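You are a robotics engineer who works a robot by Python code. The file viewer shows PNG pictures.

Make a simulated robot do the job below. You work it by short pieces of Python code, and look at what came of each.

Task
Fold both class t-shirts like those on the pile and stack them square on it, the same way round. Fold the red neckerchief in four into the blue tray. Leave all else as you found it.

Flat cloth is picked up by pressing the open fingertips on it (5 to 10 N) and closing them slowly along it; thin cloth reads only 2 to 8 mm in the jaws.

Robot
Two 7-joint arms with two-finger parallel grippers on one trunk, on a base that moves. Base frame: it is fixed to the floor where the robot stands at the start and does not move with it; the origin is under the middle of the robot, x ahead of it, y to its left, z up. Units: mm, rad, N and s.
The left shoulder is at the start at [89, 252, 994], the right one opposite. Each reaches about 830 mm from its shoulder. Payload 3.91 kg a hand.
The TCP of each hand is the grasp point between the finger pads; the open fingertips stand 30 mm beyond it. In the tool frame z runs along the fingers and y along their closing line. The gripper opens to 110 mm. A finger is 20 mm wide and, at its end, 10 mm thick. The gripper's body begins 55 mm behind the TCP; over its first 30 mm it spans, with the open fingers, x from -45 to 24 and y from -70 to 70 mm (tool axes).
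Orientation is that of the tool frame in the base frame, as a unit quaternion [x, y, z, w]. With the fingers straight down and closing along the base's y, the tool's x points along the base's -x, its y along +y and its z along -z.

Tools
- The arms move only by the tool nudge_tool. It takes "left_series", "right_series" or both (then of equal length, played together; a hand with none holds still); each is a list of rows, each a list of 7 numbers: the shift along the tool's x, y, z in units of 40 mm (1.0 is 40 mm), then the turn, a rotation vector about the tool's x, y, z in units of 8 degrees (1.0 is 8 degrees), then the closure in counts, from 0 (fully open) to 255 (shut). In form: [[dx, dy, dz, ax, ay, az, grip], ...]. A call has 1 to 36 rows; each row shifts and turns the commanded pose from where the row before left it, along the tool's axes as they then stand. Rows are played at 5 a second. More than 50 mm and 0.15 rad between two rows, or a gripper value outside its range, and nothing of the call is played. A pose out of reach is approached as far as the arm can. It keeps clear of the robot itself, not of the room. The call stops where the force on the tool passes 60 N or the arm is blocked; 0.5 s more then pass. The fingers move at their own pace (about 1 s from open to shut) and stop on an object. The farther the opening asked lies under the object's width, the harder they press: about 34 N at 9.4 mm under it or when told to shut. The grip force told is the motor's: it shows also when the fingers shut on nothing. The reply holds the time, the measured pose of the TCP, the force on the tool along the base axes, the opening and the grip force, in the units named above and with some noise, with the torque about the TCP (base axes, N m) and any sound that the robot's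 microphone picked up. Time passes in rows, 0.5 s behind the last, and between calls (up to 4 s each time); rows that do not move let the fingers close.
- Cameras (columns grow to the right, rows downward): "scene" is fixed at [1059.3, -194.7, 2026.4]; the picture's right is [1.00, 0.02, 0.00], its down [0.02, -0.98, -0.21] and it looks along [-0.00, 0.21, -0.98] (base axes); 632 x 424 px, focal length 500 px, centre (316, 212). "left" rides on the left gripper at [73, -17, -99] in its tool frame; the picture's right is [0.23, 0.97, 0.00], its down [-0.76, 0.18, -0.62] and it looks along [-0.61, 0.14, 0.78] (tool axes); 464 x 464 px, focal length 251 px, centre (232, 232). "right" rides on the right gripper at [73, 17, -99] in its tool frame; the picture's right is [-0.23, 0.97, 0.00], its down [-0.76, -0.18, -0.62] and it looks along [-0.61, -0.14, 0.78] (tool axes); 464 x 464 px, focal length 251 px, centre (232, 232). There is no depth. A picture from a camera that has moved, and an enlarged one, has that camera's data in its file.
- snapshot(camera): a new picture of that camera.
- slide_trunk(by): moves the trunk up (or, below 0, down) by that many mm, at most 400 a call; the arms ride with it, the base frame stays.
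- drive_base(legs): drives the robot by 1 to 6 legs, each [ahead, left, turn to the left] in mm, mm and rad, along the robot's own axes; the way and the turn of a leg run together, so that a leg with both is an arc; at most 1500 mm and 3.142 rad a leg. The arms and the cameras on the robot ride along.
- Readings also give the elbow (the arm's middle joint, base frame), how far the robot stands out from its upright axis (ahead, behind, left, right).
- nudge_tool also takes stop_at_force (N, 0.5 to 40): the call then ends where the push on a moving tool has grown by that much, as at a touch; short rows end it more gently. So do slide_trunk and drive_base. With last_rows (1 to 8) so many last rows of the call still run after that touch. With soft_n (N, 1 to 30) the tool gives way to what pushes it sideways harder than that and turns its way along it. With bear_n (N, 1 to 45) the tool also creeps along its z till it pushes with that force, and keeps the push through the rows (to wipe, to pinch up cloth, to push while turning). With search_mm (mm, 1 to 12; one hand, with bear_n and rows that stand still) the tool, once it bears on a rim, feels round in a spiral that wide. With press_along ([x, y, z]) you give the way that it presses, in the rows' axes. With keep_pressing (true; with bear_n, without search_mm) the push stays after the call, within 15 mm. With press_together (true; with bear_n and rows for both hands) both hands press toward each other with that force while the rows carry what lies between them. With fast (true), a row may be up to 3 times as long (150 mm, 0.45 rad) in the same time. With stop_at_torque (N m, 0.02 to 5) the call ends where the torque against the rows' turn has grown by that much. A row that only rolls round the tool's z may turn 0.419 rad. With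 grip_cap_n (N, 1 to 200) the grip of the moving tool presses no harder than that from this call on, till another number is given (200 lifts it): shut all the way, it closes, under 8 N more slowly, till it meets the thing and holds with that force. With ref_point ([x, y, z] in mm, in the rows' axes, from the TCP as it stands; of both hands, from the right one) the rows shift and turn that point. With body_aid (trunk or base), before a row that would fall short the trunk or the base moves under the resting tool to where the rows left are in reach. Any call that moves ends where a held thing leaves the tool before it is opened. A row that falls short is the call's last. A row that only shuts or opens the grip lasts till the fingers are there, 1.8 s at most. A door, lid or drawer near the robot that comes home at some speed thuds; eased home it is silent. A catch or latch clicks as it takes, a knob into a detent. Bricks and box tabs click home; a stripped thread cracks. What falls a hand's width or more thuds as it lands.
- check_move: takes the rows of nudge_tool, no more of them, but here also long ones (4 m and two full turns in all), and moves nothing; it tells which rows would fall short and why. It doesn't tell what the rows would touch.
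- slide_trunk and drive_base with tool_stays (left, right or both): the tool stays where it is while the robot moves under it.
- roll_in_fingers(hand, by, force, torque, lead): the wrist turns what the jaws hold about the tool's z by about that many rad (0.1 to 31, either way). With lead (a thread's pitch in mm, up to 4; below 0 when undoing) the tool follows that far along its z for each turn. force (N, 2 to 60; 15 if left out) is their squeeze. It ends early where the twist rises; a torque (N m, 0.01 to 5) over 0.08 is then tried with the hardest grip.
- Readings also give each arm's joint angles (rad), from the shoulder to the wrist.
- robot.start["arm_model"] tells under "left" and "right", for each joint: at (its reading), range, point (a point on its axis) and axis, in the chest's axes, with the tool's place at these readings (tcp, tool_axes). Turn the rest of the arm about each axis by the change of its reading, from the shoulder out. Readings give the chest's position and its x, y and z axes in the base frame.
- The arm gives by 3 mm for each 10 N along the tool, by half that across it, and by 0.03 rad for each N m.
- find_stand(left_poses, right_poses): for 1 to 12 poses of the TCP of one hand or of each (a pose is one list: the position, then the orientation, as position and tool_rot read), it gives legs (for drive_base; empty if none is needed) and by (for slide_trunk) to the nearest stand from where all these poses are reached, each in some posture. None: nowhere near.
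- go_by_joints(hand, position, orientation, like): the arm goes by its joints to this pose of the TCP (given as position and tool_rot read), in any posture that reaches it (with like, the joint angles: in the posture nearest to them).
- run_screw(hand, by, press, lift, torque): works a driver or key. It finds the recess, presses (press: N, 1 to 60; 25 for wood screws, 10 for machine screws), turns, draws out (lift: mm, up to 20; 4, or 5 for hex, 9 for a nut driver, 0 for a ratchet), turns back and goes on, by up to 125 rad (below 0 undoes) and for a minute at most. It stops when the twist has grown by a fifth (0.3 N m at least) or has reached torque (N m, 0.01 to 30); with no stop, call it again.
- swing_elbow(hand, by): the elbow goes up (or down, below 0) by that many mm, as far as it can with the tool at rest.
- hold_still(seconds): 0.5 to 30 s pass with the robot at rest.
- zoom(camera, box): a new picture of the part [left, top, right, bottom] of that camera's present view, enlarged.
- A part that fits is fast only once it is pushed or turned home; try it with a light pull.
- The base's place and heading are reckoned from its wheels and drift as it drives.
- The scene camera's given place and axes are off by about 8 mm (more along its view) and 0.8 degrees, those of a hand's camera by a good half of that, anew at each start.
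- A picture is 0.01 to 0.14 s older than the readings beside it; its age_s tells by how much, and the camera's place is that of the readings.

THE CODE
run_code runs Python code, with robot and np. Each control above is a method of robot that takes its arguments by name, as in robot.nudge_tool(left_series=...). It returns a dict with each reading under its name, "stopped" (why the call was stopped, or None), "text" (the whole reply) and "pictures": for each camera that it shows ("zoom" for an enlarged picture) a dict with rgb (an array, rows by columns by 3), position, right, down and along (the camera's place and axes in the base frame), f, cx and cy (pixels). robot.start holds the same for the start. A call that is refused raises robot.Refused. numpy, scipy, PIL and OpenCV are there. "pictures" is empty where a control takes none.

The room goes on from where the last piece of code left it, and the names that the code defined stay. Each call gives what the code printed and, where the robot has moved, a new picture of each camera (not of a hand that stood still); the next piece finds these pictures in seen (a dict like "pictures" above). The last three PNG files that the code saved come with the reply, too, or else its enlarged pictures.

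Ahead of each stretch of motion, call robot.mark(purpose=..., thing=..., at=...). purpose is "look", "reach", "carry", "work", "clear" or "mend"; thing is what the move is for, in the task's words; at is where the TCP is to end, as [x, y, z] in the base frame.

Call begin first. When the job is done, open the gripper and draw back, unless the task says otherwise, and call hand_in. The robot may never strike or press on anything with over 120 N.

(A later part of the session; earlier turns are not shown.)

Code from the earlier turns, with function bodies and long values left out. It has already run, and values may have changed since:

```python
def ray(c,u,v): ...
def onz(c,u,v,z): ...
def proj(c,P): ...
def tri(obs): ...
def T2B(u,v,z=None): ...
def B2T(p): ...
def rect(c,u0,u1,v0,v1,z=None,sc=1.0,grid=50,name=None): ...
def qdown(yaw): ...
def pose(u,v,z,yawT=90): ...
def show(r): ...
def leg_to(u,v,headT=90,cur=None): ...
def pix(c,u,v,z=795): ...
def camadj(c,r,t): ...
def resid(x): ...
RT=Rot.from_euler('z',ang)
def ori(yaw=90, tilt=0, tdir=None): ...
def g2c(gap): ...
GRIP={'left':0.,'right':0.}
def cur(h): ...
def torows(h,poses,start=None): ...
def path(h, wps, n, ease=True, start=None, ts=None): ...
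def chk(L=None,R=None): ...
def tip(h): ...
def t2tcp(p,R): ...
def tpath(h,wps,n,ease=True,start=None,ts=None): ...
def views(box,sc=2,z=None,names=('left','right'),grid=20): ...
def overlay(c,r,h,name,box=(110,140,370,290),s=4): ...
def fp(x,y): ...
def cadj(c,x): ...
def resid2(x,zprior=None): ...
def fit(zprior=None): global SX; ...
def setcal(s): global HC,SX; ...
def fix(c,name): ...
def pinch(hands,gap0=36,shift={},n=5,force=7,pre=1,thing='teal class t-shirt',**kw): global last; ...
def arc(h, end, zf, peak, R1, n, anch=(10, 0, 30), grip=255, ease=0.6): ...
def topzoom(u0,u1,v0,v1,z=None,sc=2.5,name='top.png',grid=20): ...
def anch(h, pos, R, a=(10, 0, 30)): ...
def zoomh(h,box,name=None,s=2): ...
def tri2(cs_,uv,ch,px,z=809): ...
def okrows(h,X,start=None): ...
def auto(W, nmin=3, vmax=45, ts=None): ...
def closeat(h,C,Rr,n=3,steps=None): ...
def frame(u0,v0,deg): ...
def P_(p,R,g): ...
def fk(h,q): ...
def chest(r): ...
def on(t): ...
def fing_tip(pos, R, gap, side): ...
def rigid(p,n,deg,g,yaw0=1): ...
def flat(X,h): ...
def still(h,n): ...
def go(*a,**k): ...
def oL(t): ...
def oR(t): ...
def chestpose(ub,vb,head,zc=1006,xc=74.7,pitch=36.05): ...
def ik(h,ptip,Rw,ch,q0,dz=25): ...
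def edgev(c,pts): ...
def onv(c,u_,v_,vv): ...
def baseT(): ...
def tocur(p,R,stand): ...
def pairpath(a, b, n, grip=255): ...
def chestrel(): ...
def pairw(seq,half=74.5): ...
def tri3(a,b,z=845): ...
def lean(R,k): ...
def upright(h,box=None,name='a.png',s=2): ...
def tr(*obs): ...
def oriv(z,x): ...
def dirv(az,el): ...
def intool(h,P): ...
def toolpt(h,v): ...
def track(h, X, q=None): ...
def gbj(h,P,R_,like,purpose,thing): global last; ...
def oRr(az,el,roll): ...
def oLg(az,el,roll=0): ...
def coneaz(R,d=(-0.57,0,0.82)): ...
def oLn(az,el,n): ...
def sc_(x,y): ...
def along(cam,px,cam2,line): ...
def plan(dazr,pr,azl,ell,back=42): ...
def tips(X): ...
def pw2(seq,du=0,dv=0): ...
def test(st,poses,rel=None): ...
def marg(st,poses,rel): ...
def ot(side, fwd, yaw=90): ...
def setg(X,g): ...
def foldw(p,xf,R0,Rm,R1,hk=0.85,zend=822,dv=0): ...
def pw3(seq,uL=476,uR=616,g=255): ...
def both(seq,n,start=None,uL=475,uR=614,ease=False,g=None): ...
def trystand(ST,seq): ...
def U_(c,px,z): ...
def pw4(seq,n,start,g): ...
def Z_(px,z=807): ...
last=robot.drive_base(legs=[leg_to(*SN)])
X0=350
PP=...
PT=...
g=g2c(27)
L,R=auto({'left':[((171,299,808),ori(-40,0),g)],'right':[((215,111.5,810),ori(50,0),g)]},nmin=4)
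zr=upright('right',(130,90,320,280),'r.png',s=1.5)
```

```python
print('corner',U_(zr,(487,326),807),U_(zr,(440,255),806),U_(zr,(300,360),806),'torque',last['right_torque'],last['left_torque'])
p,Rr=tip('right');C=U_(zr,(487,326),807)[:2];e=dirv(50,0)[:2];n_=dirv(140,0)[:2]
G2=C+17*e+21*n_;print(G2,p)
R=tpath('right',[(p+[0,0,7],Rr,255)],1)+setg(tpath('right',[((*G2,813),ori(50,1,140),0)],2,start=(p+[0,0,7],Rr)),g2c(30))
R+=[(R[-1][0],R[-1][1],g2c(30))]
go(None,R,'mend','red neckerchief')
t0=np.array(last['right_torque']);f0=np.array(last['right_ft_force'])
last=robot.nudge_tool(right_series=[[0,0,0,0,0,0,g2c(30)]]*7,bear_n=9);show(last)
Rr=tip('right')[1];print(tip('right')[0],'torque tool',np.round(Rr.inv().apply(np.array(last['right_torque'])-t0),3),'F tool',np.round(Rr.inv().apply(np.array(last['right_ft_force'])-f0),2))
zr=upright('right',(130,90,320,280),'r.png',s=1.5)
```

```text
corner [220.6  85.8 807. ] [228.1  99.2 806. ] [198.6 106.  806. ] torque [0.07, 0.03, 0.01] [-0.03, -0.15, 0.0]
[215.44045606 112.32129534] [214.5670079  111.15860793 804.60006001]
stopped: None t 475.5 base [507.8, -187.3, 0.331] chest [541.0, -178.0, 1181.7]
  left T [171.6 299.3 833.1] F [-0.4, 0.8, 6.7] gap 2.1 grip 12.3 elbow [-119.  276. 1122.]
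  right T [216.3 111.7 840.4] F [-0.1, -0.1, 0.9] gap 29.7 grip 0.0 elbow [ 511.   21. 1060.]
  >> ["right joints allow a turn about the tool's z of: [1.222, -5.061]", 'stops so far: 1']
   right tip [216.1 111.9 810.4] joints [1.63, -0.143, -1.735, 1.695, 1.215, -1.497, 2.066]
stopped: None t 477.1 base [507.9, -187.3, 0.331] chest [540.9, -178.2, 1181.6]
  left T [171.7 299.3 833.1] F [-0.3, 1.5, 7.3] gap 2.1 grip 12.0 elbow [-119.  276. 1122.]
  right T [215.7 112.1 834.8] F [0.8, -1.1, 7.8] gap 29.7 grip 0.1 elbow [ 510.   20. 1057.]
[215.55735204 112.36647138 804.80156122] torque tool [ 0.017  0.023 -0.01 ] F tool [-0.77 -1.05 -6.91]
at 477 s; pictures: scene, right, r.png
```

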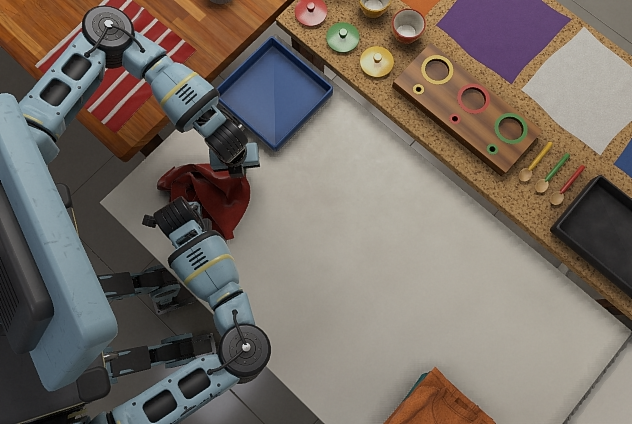

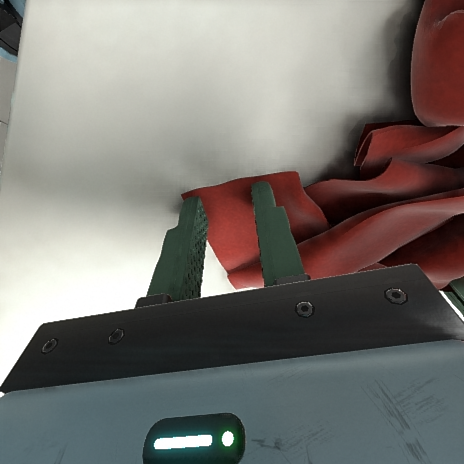

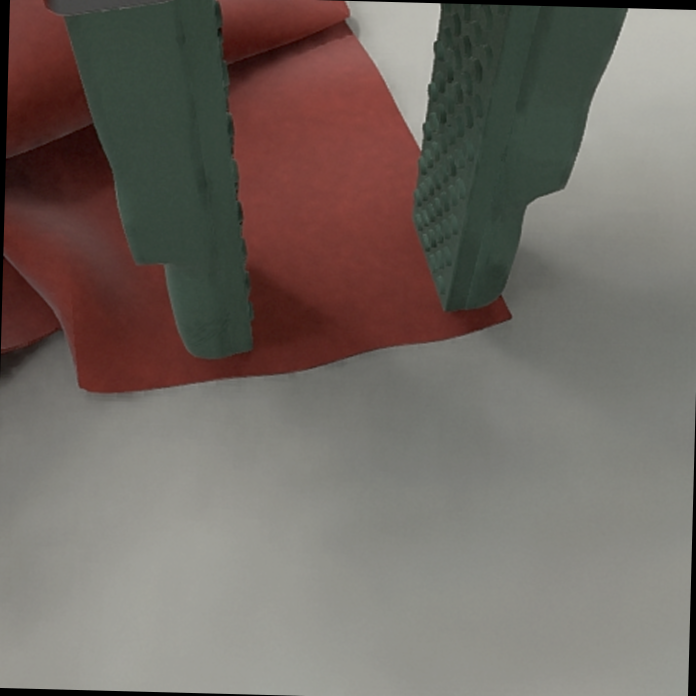

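```python
robot.mark(purpose='work',thing='red neckerchief',at=[float(x) for x in last['right_position']])
last=robot.nudge_tool(right_series=[[0,0.005,0,0,0,0,g2c(x)] for x in(30,26.5,23,19.5)],bear_n=9.5);GRIP['right']=g2c(19.5);show(last)
zr=upright('right',(130,90,320,280),'r.png',s=1.5)
```

```text
stopped: None t 483.3 base [507.9, -187.3, 0.331] chest [540.9, -178.2, 1181.6]
  left T [171.7 299.3 833.1] F [0.0, 1.2, 6.0] gap 2.1 grip 12.5 elbow [-119.  276. 1122.]
  right T [215.  112.7 834.8] F [0.3, -0.9, 9.7] gap 19.3 grip 0.5 elbow [ 510.   19. 1056.]
at 483 s; pictures: scene, right, r.png
```

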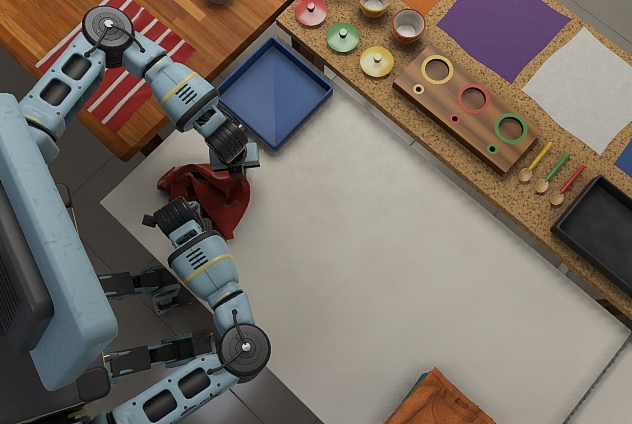

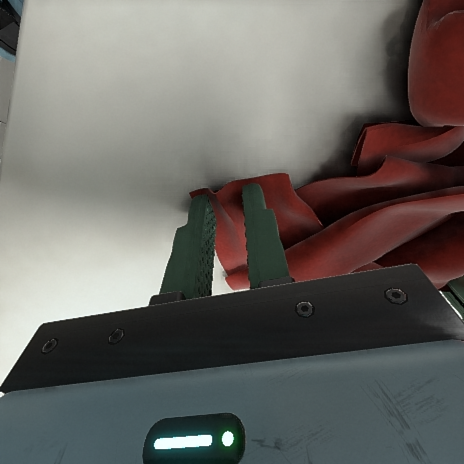

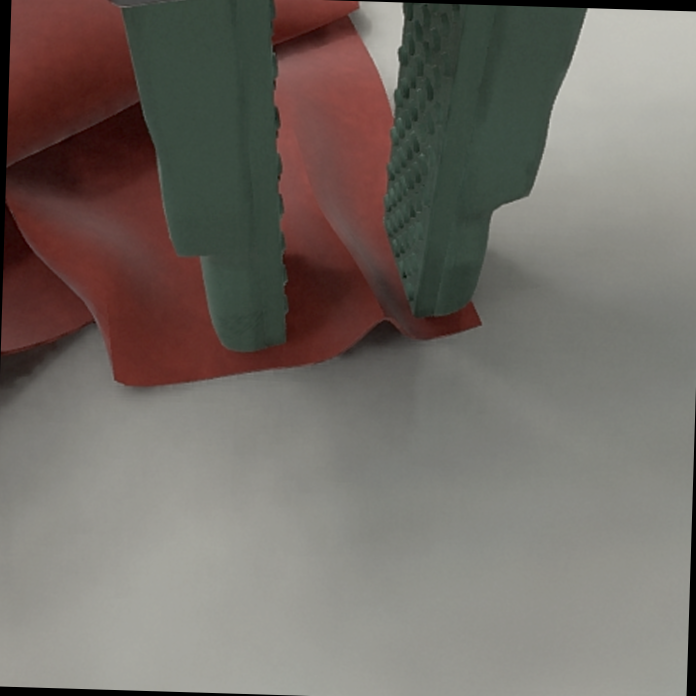

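```python
last=robot.nudge_tool(right_series=[[0,0.005,0,0,0,0,g2c(x)] for x in(16,12.5)]+[[0,0,0,0,0,0,255]],bear_n=9.5);GRIP['right']=255;show(last)
zr=upright('right',(130,90,320,280),'r.png',s=1.5)
```

```text
stopped: None t 485.7 base [507.9, -187.3, 0.331] chest [540.9, -178.2, 1181.6]
  left T [171.7 299.3 833.1] F [0.0, 1.4, 6.2] gap 2.1 grip 12.5 elbow [-119.  276. 1122.]
  right T [214.8 112.6 834.8] F [0.4, -1.6, 10.1] gap 2.0 grip 34.1 elbow [ 510.   19. 1056.]
at 486 s; pictures: scene, right, r.png
```

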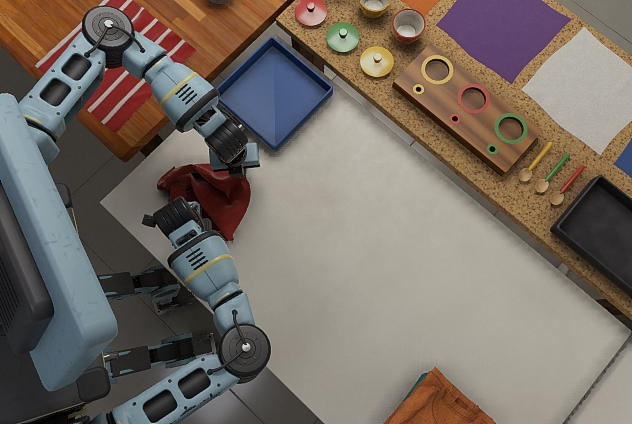

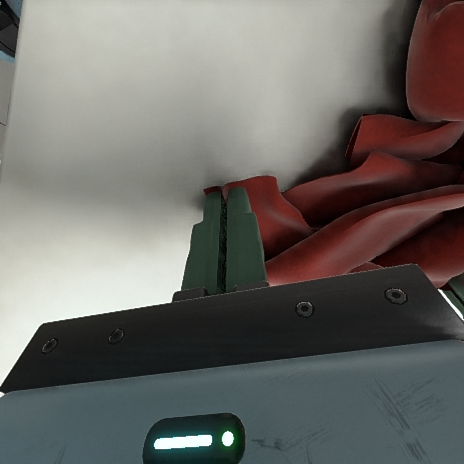

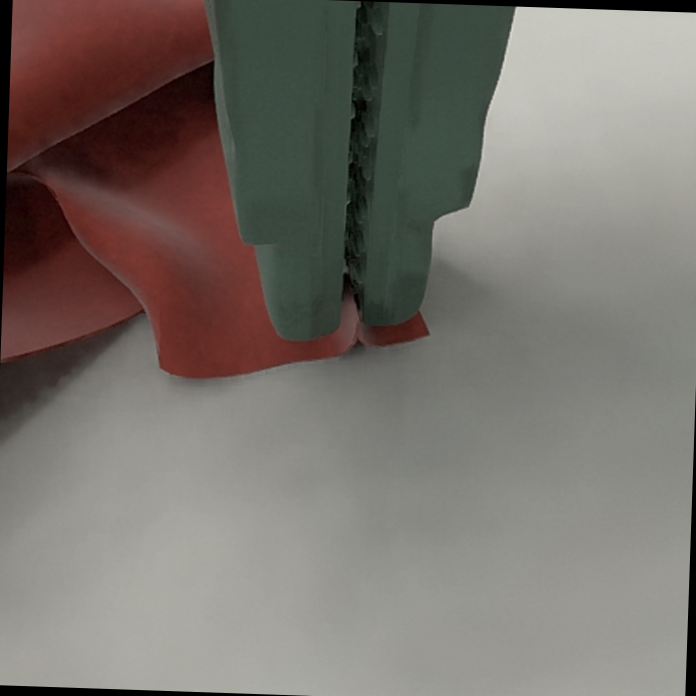

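```python
W={'left':[((185,305,850),ori(-48,0),255),((260,330,1000),ori(-74,8,0),255),((345,350,1140),ori(-90,15,0),255)],
   'right':[((225,108,852),ori(56,0),255),((280,88,1001),ori(78,6,180),255),((345,70,1141),ori(90,12,180),255)]}
L,R=auto(W,nmin=20);print(np.round(np.linalg.norm(tips(L)-tips(R),axis=1)))
go(L,R,'work','red neckerchief')
cl=upright('left',name='l.png',s=2);cr=upright('right',name='r.png',s=2);zs=zoomh('scene',(170,150,340,300),'zs.png',s=1.8)
```

```text
[193. 196. 199. 203. 207. 212. 218. 224. 230. 236. 242. 248. 253. 258.
 263. 267. 271. 275. 278. 280.]
stopped: None t 490.2 base [507.9, -187.3, 0.331] chest [541.3, -177.2, 1181.6]
  left T [ 336.5  350.9 1165.4] F [-0.3, 0.7, 0.2] gap 2.1 grip 12.0 elbow [  -0.  289. 1255.]
  right T [ 351.6   71.5 1166.2] F [0.2, -0.1, 1.1] gap 2.0 grip 34.5 elbow [ 653.  -44. 1237.]
  >> ["left joints allow a turn about the tool's z of: [1.222, -5.061]", "right joints allow a turn about the tool's z of: [2.269, -4.363]", 'stops so far: 1']
   left tip [ 344.3  350.8 1136.4] joints [2.231, 0.553, -1.435, 1.452, 1.799, -1.604, -1.677]
   right tip [ 345.4   71.4 1136.9] joints [2.131, 0.321, -1.157, 1.991, 1.986, -1.721, 1.272]
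at 492 s; pictures: scene, right, left, l.png, r.png, zs.png
```

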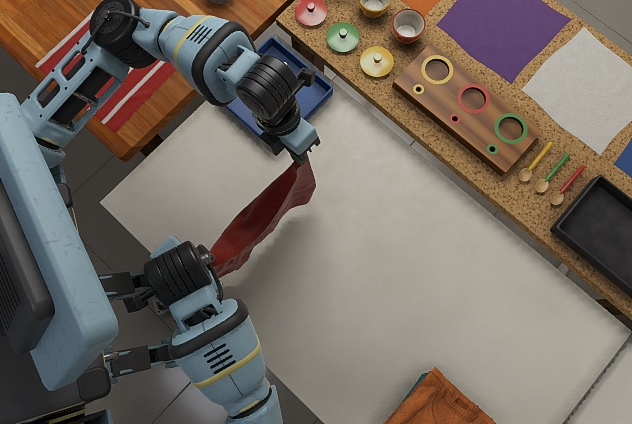

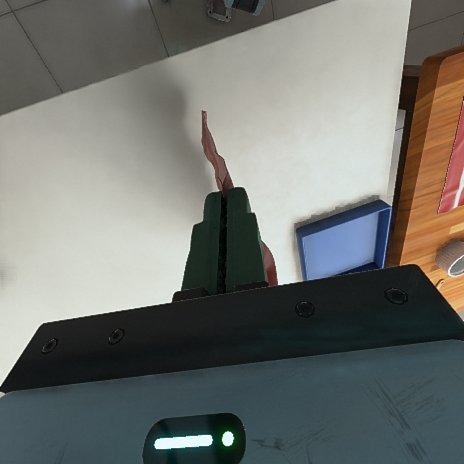

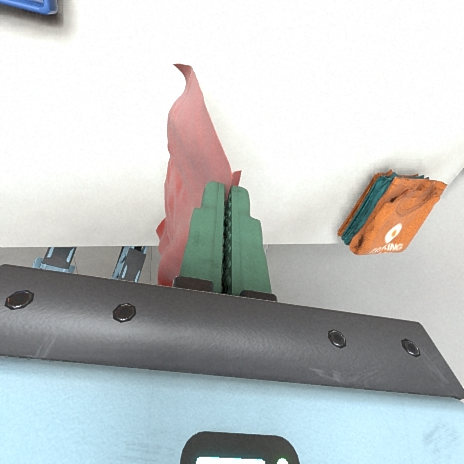

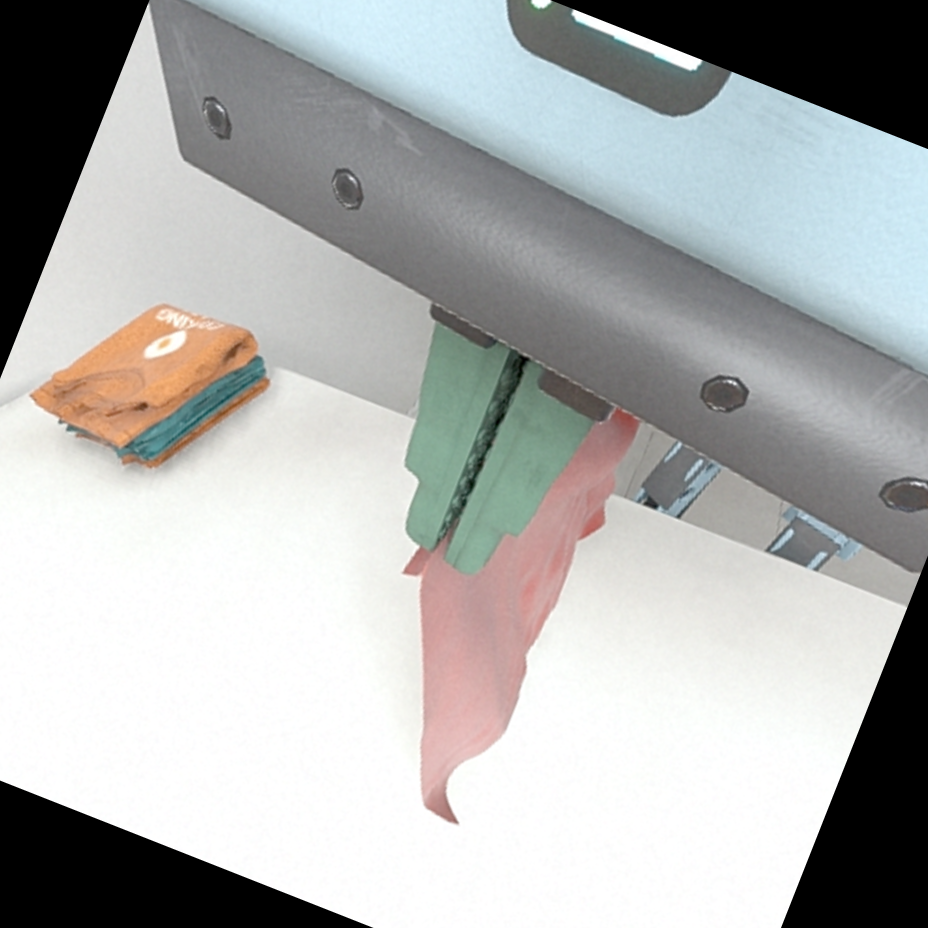

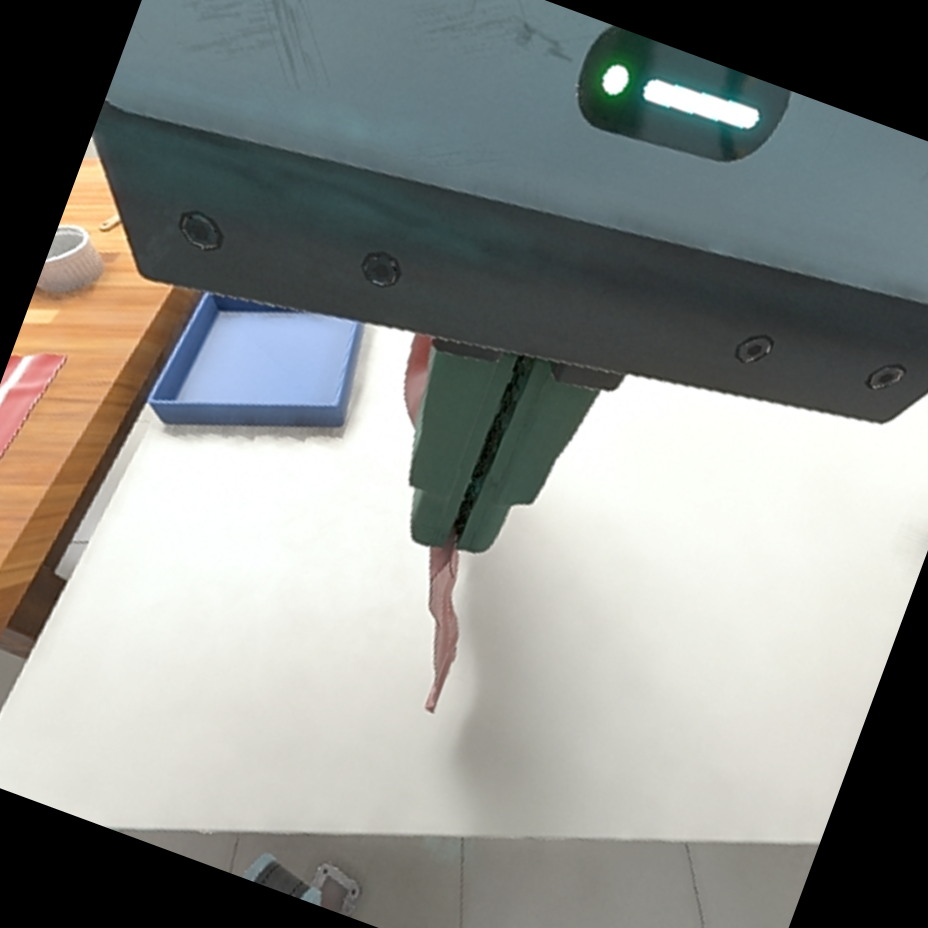

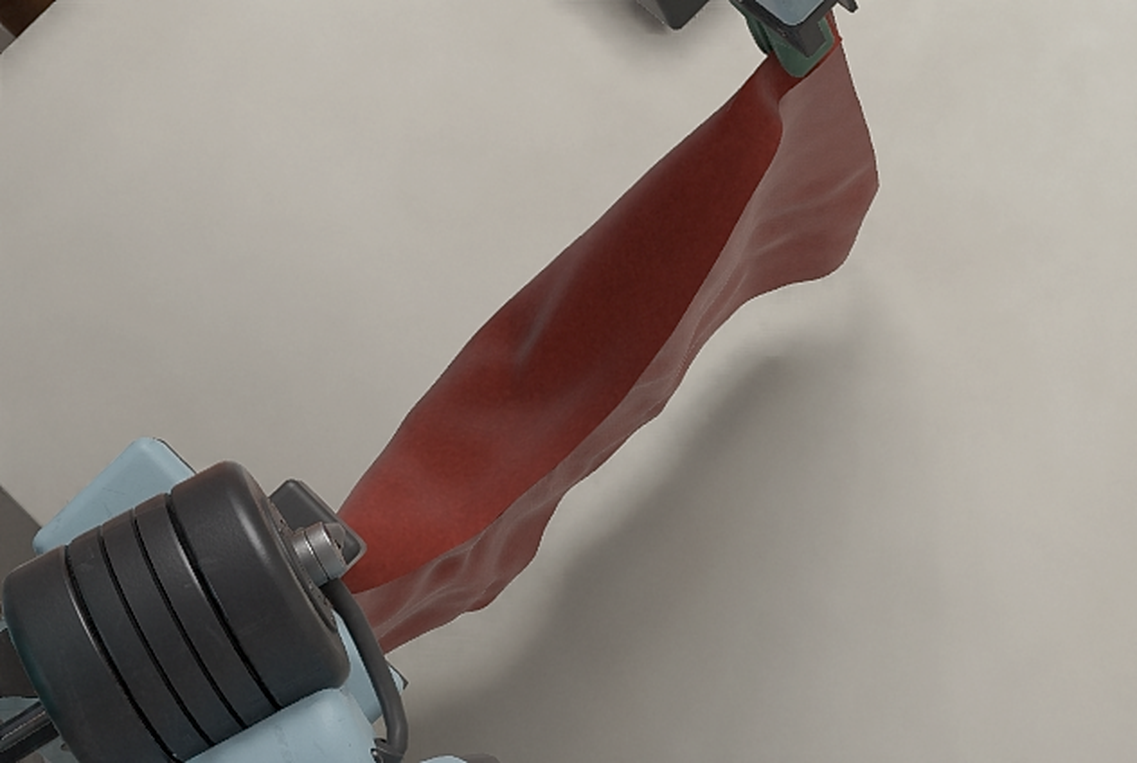

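```python
zl=upright('left',(130,40,290,200),'l.png',s=1.6);zr=upright('right',(160,90,280,210),'r.png',s=1.6)
print(tr((cr,431,712),(cl,604,527)),tr((cr,431,712),(cl,580,540)))
for c,px in((cl,(458,824)),(cl,(425,803)),(cr,(431,712))):
    print(px,[U_(c,px,z) for z in(870,850,830,810)])
for px in [(878,185),(842,262),(750,298),(660,413),(535,555),(490,603)]: print(px,U_(zs,px,840))
top=[(800,75),(700,130),(600,220),(480,330),(410,410),(345,510)];print([U_(zs,p,1110) for p in top])
```

```text
(array([327.5,  74.1, 835.1]), [3.5, 3.5]) (array([336. ,  80.9, 810.2]), [13.8, 13.8])
(458, 824) [array([330.7, 374.7, 870. ]), array([332.4, 372.1, 850. ]), array([334.1, 369.5, 830. ]), array([335.8, 366.9, 810. ])]
(425, 803) [array([354.8, 375.7, 870. ]), array([357.8, 373.2, 850. ]), array([360.7, 370.7, 830. ]), array([363.7, 368.1, 810. ])]
(431, 712) [array([326.4,  67.1, 870. ]), array([325.1,  70.9, 850. ]), array([323.8,  74.6, 830. ]), array([322.4,  78.4, 810. ])]
(878, 185) [356.1 391.4 840. ]
(842, 262) [369.2 351.4 840. ]
(750, 298) [348.5 308.6 840. ]
(660, 413) [355.1 238.8 840. ]
(535, 555) [358.3 150.1 840. ]
(490, 603) [358.4 119.7 840. ]
[array([ 356.7,  350.1, 1110. ]), array([ 343.6,  308.9, 1110. ]), array([ 339.9,  258.2, 1110. ]), array([ 336.1,  197.9, 1110. ]), array([ 338.1,  159. , 1110. ]), array([ 346.6,  116.7, 1110. ])]
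at 492 s; pictures: l.png, r.png
```

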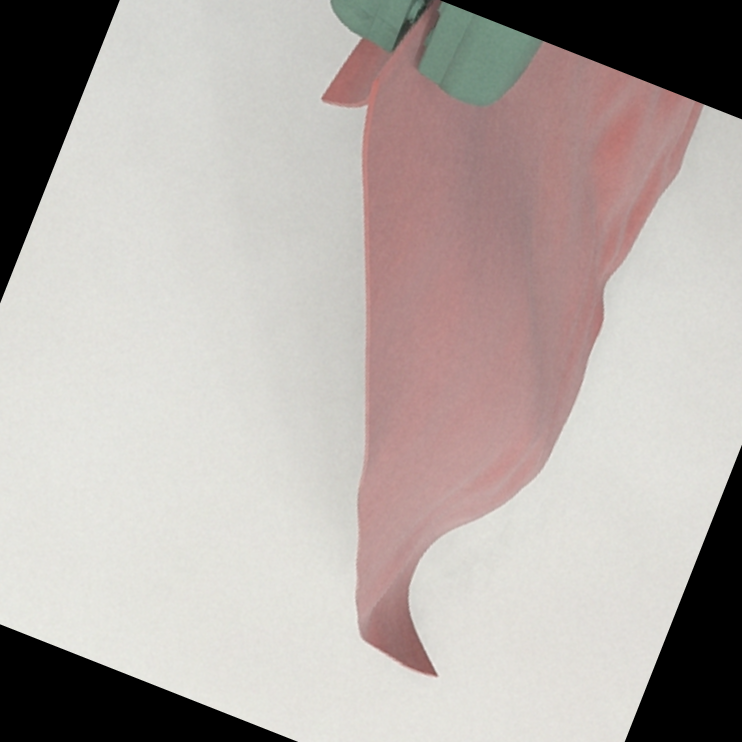

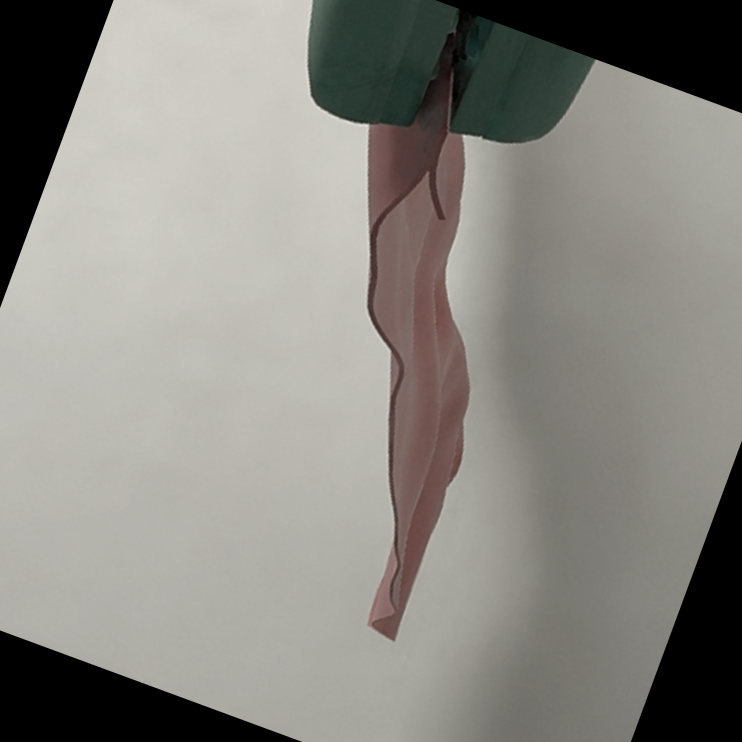

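```python
def pv(seq,vL=356,vR=62,g=255):
    return {'left':[((u,vL,z),ori(-90,tl,0),g) for u,z,tl,t_r in seq],'right':[((u,vR,z+1),ori(90,t_r,0),g) for u,z,tl,t_r in seq]}
L,R=auto(pv([(385,1120,15,-10),(352,1086,12,-10),(262,1021,6,-8),(162,951,0,-10)]),nmin=20);print(chk(L,R)['text'][:200])
go(L,R,'work','red neckerchief')
topzoom(100,420,0,420,sc=2.2,grid=20,z=806.5)
views((120,400,0,420),sc=2,z=806)
```

```text
every row is in reach
stopped: None t 496.8 base [507.8, -187.3, 0.331] chest [541.8, -177.4, 1180.6]
  left T [162.5 356.5 980.4] F [-0.4, 0.2, 0.3] gap 2.1 grip 12.7 elbow [-135.  274. 1180.]
  right T [168.1  61.6 982.2] F [-0.1, -0.5, 0.8] gap 2.0 grip 34.0 elbow [ 509.   41. 1152.]
  >> ["left joints allow a turn about the tool's z of: [1.222, -4.712]", "right joints allow a turn about the tool's z of: [1.396, -4.538]", 'stops so far: 1']
   left tip [162.5 356.5 950.4] joints [2.019, 0.984, -1.635, 1.873, 1.587, -1.538, -1.742]
   right tip [162.9  61.7 952.6] joints [1.908, -0.182, -1.545, 1.939, 1.515, -1.456, 1.595]
at 497 s; pictures: scene, right, left, top.png, left_r.png, right_r.png
```

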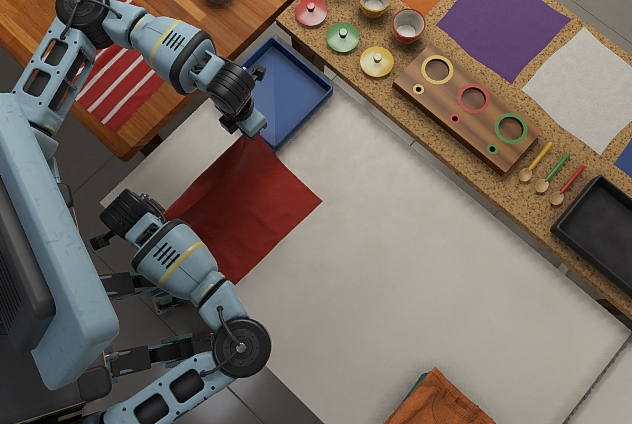

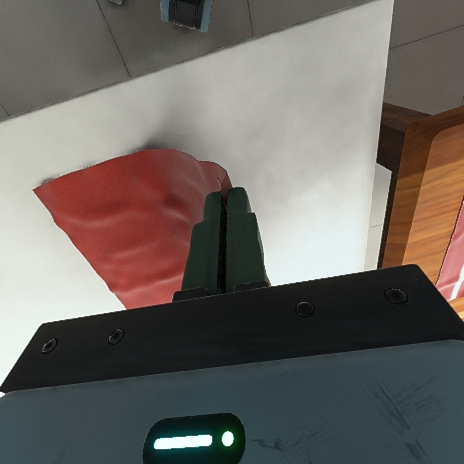

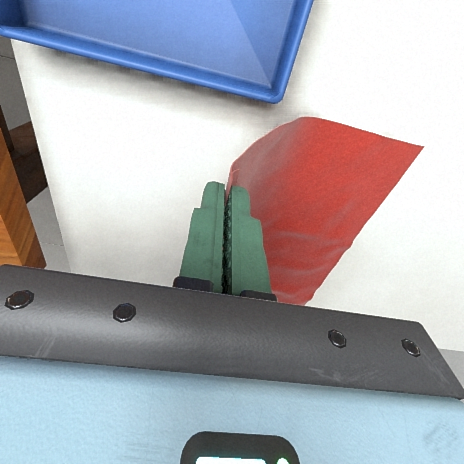

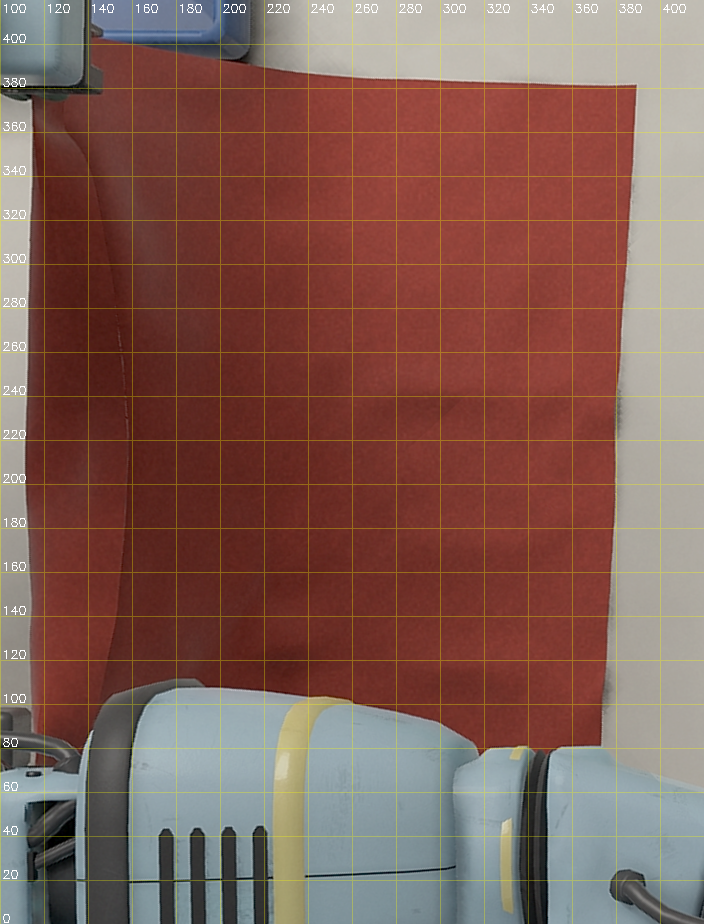

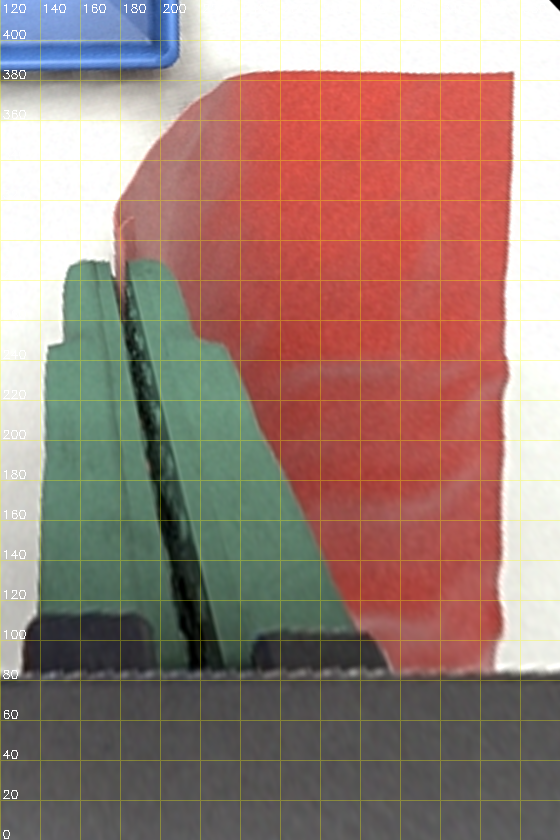

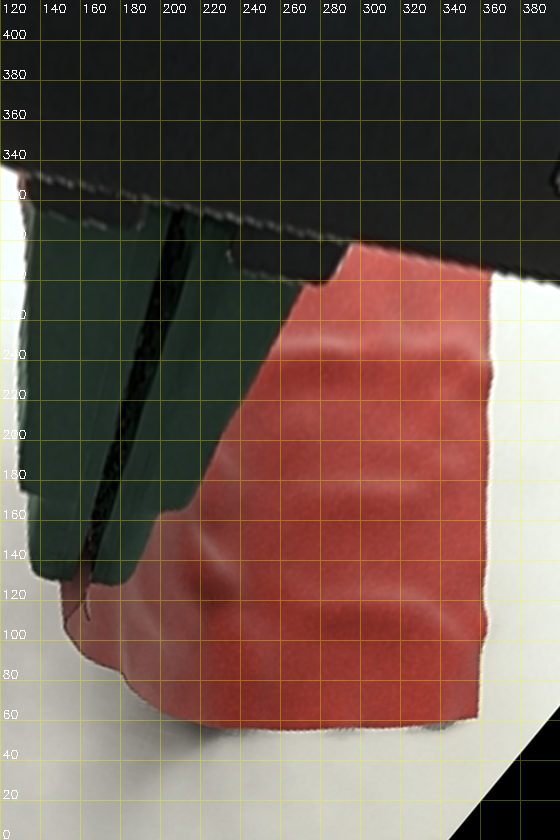

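```python
W={'left':[((205,360,922),ori(-91,0),255),((280,365,872),ori(-93,2,0),255),((338,368,834),ori(-94,0),255)],
   'right':[((196,66,922),ori(89,6,180),255),((263,72,872),ori(87,3,180),255),((317,76,835),ori(86,0),255)]}
L,R=auto(W,nmin=15);go(L,R,'work','red neckerchief')
topzoom(140,420,20,420,sc=2.2,grid=20,z=806.5)
zl=upright('left',(60,40,400,380),'l.png',s=1.8);zr=upright('right',(64,40,404,380),'r.png',s=1.8)
```

```text
stopped: None t 500.3 base [507.9, -187.3, 0.331] chest [541.0, -177.9, 1182.8]
  left T [337.8 367.4 864. ] F [-0.5, 0.3, 0.3] gap 2.1 grip 12.6 elbow [  47.  289. 1123.]
  right T [316.8  74.9 864.4] F [-0.3, -0.4, 0.8] gap 2.0 grip 34.6 elbow [ 609.   -8. 1116.]
  >> ["left joints allow a turn about the tool's z of: [1.047, -4.887]", "right joints allow a turn about the tool's z of: [1.571, -4.538]", 'stops so far: 1']
   left tip [337.8 367.6 834. ] joints [1.817, 0.424, -1.696, 1.304, 1.477, -1.351, -1.798]
   right tip [316.7  74.9 834.4] joints [1.813, 0.152, -1.82, 2.011, 1.311, -1.391, 1.464]
at 500 s; pictures: scene, right, left, top.png, l.png, r.png
```

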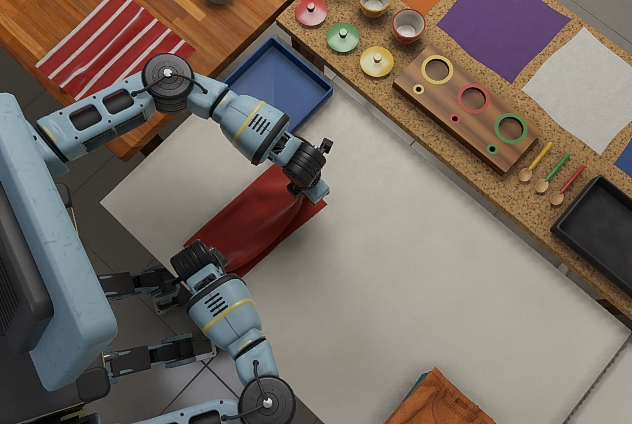

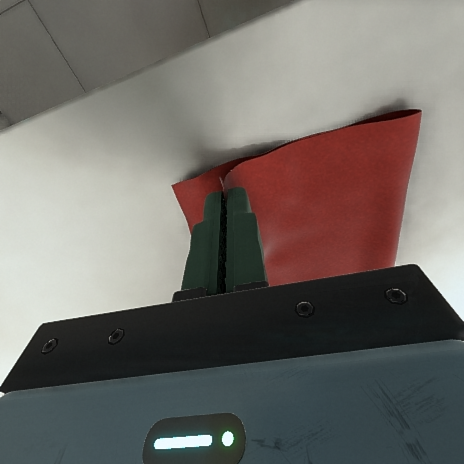

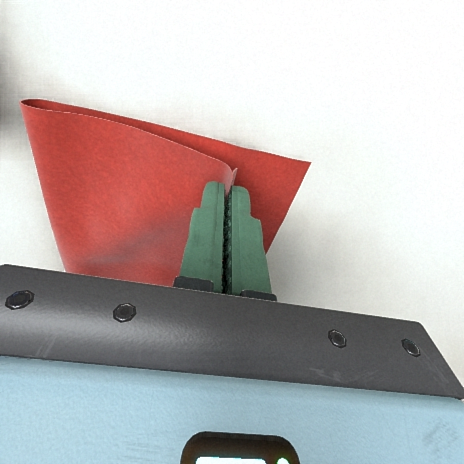

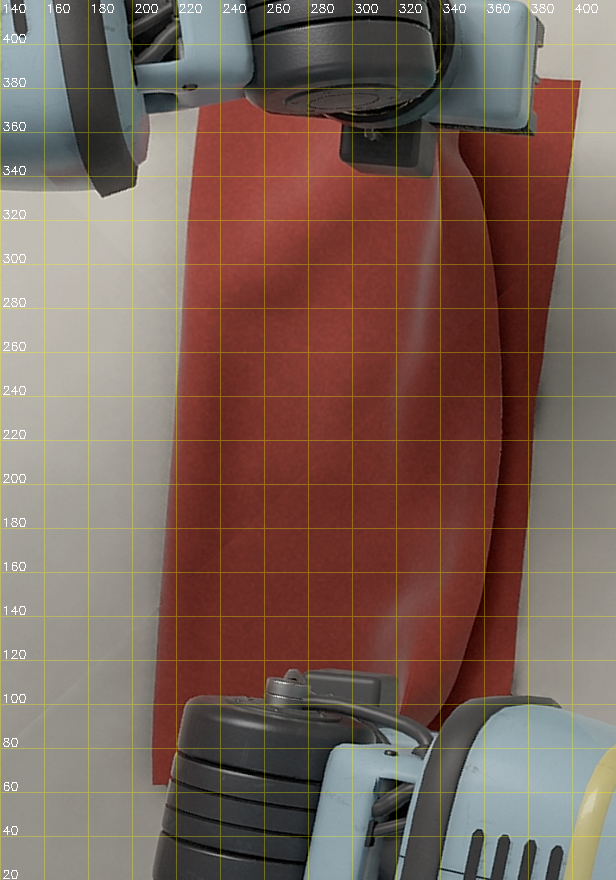

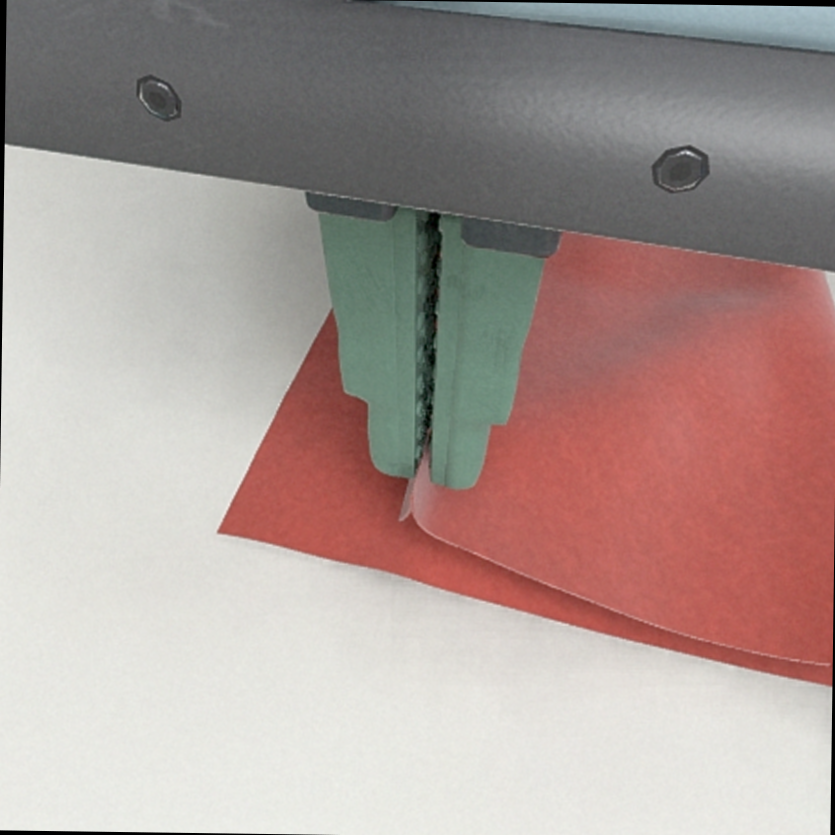

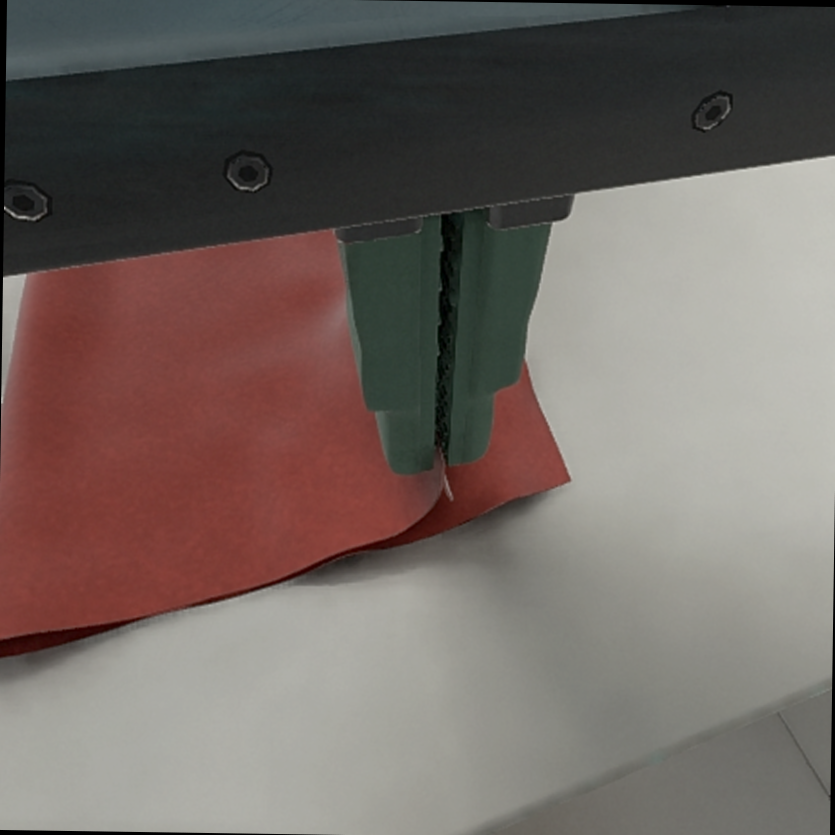

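```python
print('far corner',U_(zl,(218,532),805),'far edge',U_(zl,(520,612),805),U_(zl,(830,685),805),'top far edge',U_(zl,(830,663),811))
print('near corner',U_(zr,(570,481),806.5),'near edge',U_(zr,(420,543),806.5),U_(zr,(5,655),806.5))
rl=fix(seen['left'],'left');rr=fix(seen['right'],'right');print('crease far',U_(rl,(21,102),809),'near',U_(rr,(421,111),811))
for h,c,px in(('left',zl,(400,520)),('left',zl,(425,530)),('right',zr,(452,500)),('right',zr,(435,505))):
    print(h,[np.round(B2T(onz(c,*px,z))-tip(h)[0],1) for z in(826,830)])
```

```text
far corner [390.7 385.2 805. ] far edge [310.3 391.7 805. ] [239.2 395.5 805. ] top far edge [241.6 392.5 811. ]
near corner [355.3  63.7 806.5] near edge [309.   59.1 806.5] [206.3  62.4 806.5]
crease far [220.4 393.8 809. ] near [197.5  64.3 811. ]
left [array([ 3.8, 14.9, -8. ]), array([ 3.4, 16.6, -4. ])]
left [array([-2.3, 16.3, -8. ]), array([-2.5, 17.9, -4. ])]
right [array([  0.7, -15.4,  -8.4]), array([ -0. , -17.2,  -4.4])]
right [array([ -3.6, -15.4,  -8.4]), array([ -4.3, -17.2,  -4.4])]
at 500 s; pictures: none, as the robot has not moved
```

```python
W={'left':[((351,371,830),ori(-96,0),255),((355.5,371.5,808),ori(-96,0),255)],'right':[((317,80,830),ori(84,0),255),((318,81.5,809.5),ori(84,0),255)]}
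L,R=auto(W,nmin=6);go(L,R,'work','red neckerchief')
topzoom(140,420,20,420,sc=2.2,grid=20,z=806.5)
zl=upright('left',(60,40,400,380),'l.png',s=1.8);zr=upright('right',(64,40,404,380),'r.png',s=1.8)
```

```text
stopped: None t 502.0 base [507.9, -187.3, 0.331] chest [541.1, -177.5, 1182.3]
  left T [355.2 372.4 838.7] F [-0.6, 0.3, 0.5] gap 2.1 grip 12.0 elbow [  71.  281. 1107.]
  right T [317.7  82.1 839.5] F [-0.1, -0.2, 1.1] gap 2.0 grip 33.7 elbow [ 603.   -6. 1104.]
  >> ["left joints allow a turn about the tool's z of: [1.047, -4.887]", "right joints allow a turn about the tool's z of: [1.92, -4.538]", 'stops so far: 1']
   left tip [355.2 372.4 808.7] joints [1.77, 0.346, -1.693, 1.168, 1.47, -1.323, -1.885]
   right tip [317.8  81.9 809.5] joints [1.784, 0.134, -1.861, 1.95, 1.281, -1.358, 1.468]
at 502 s; pictures: scene, right, left, top.png, l.png, r.png
```

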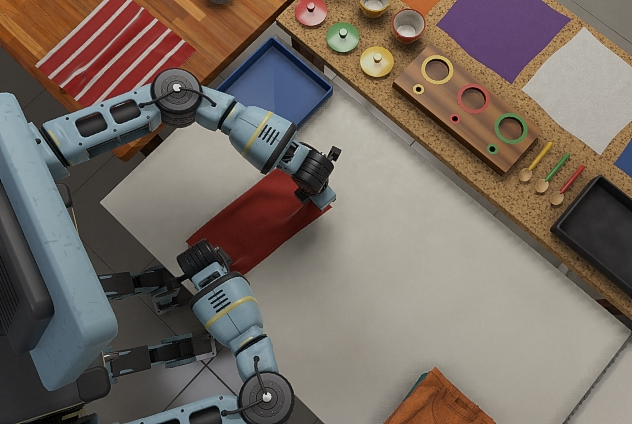

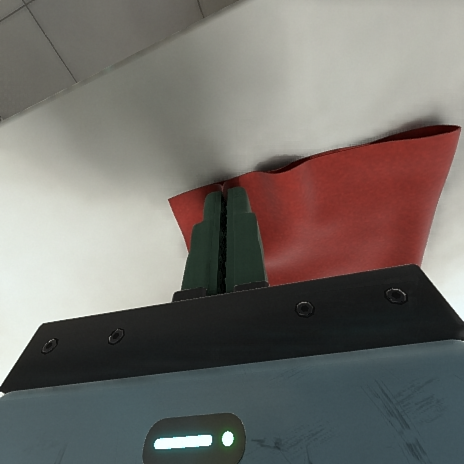

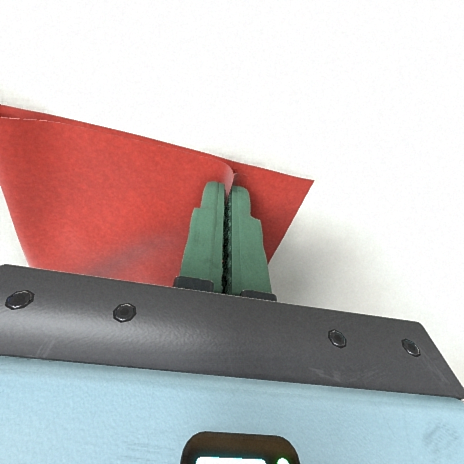

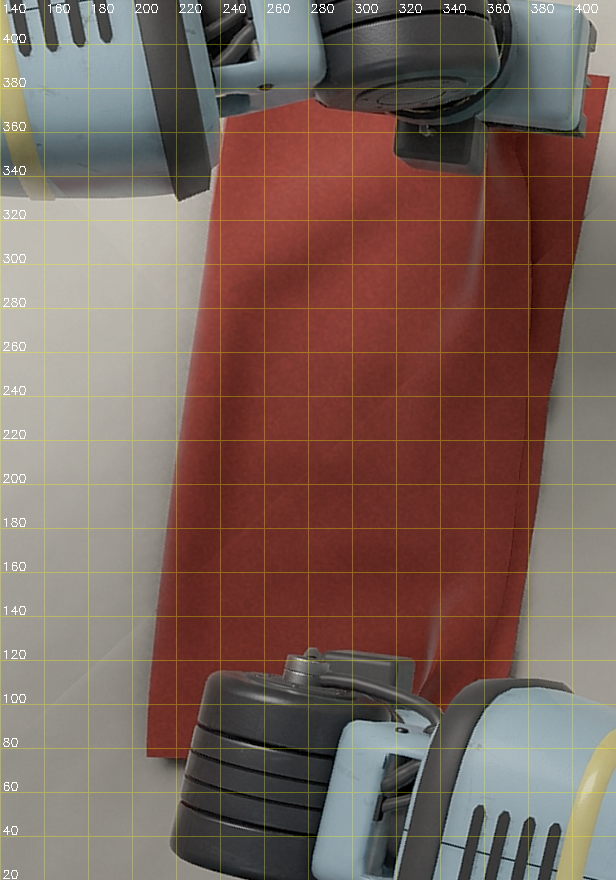

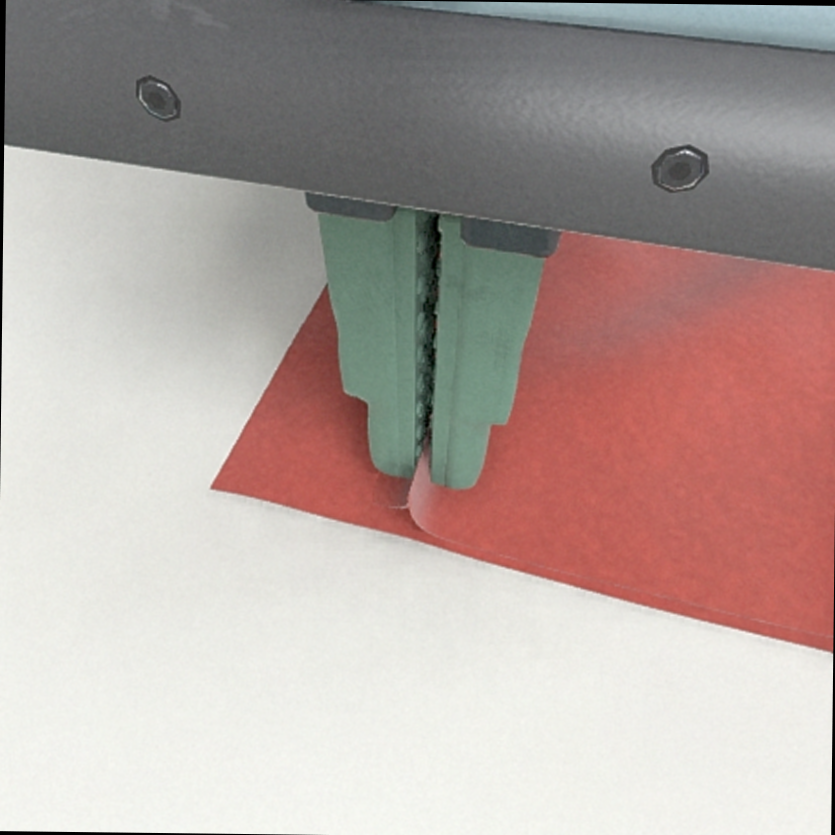

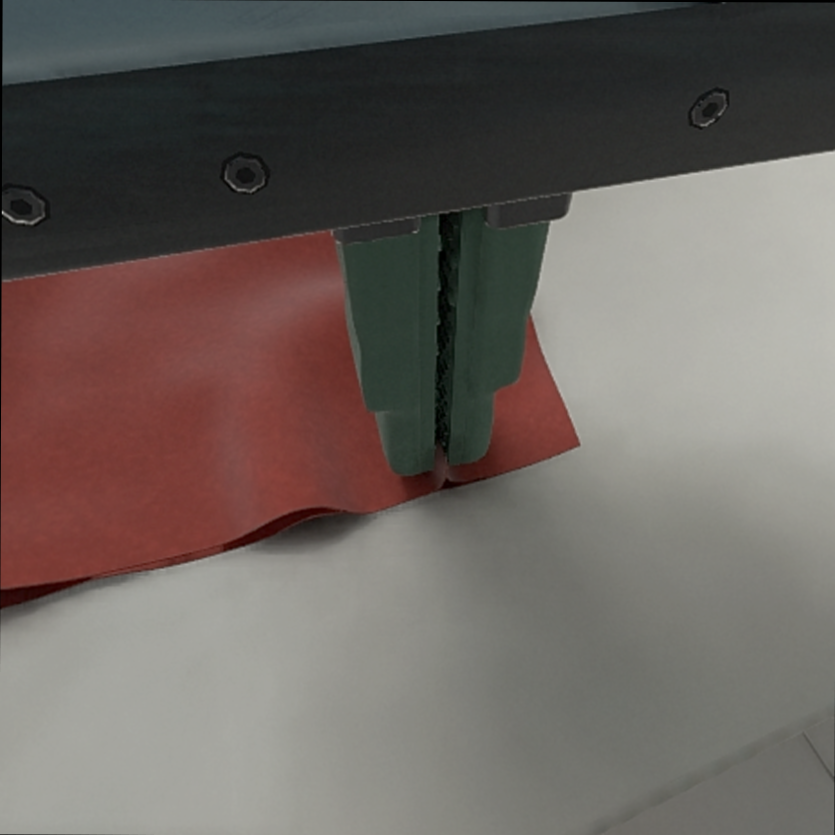

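```python
print('far corner',U_(zl,(211,488),805),'near corner',U_(zr,(580,444),806.5))
sg={h:np.sign((RT.inv()*tip(h)[1]).apply([0,1,0])[0]) for h in('left','right')};print(sg)
a={h+'_series':[[0,0,0,0,0,0,255]]*4+[[0,sg[h]*3.4/40,0,0,0,0,g2c(x)] for x in(12,17,22,28)]+[[0,sg[h]*0.01,0,0,0,0,g2c(28)]] for h in sg}
robot.mark(purpose='work',thing='red neckerchief',at=[float(x) for x in T2B(331,80,836)])
last=robot.nudge_tool(**a,bear_n=4);GRIP['left']=GRIP['right']=g2c(28);show(last)
topzoom(140,440,20,420,sc=2.2,grid=20,z=806.5)
zl=upright('left',(60,40,400,380),'l.png',s=1.8);zr=upright('right',(64,40,404,380),'r.png',s=1.8)
```

```text
far corner [404.5 387.6 805. ] near corner [352.9  67.2 806.5]
{'left': np.float64(1.0), 'right': np.float64(-1.0)}
stopped: None t 504.1 base [507.8, -187.3, 0.331] chest [540.5, -177.6, 1182.4]
  left T [369.5 370.6 833.6] F [-1.6, 0.9, 4.7] gap 27.9 grip 0.2 elbow [  86.  276. 1102.]
  right T [331.5  79.8 835.6] F [0.0, -0.2, 2.2] gap 28.1 grip 0.0 elbow [ 615.  -14. 1103.]
at 504 s; pictures: scene, right, left, top.png, l.png, r.png
```

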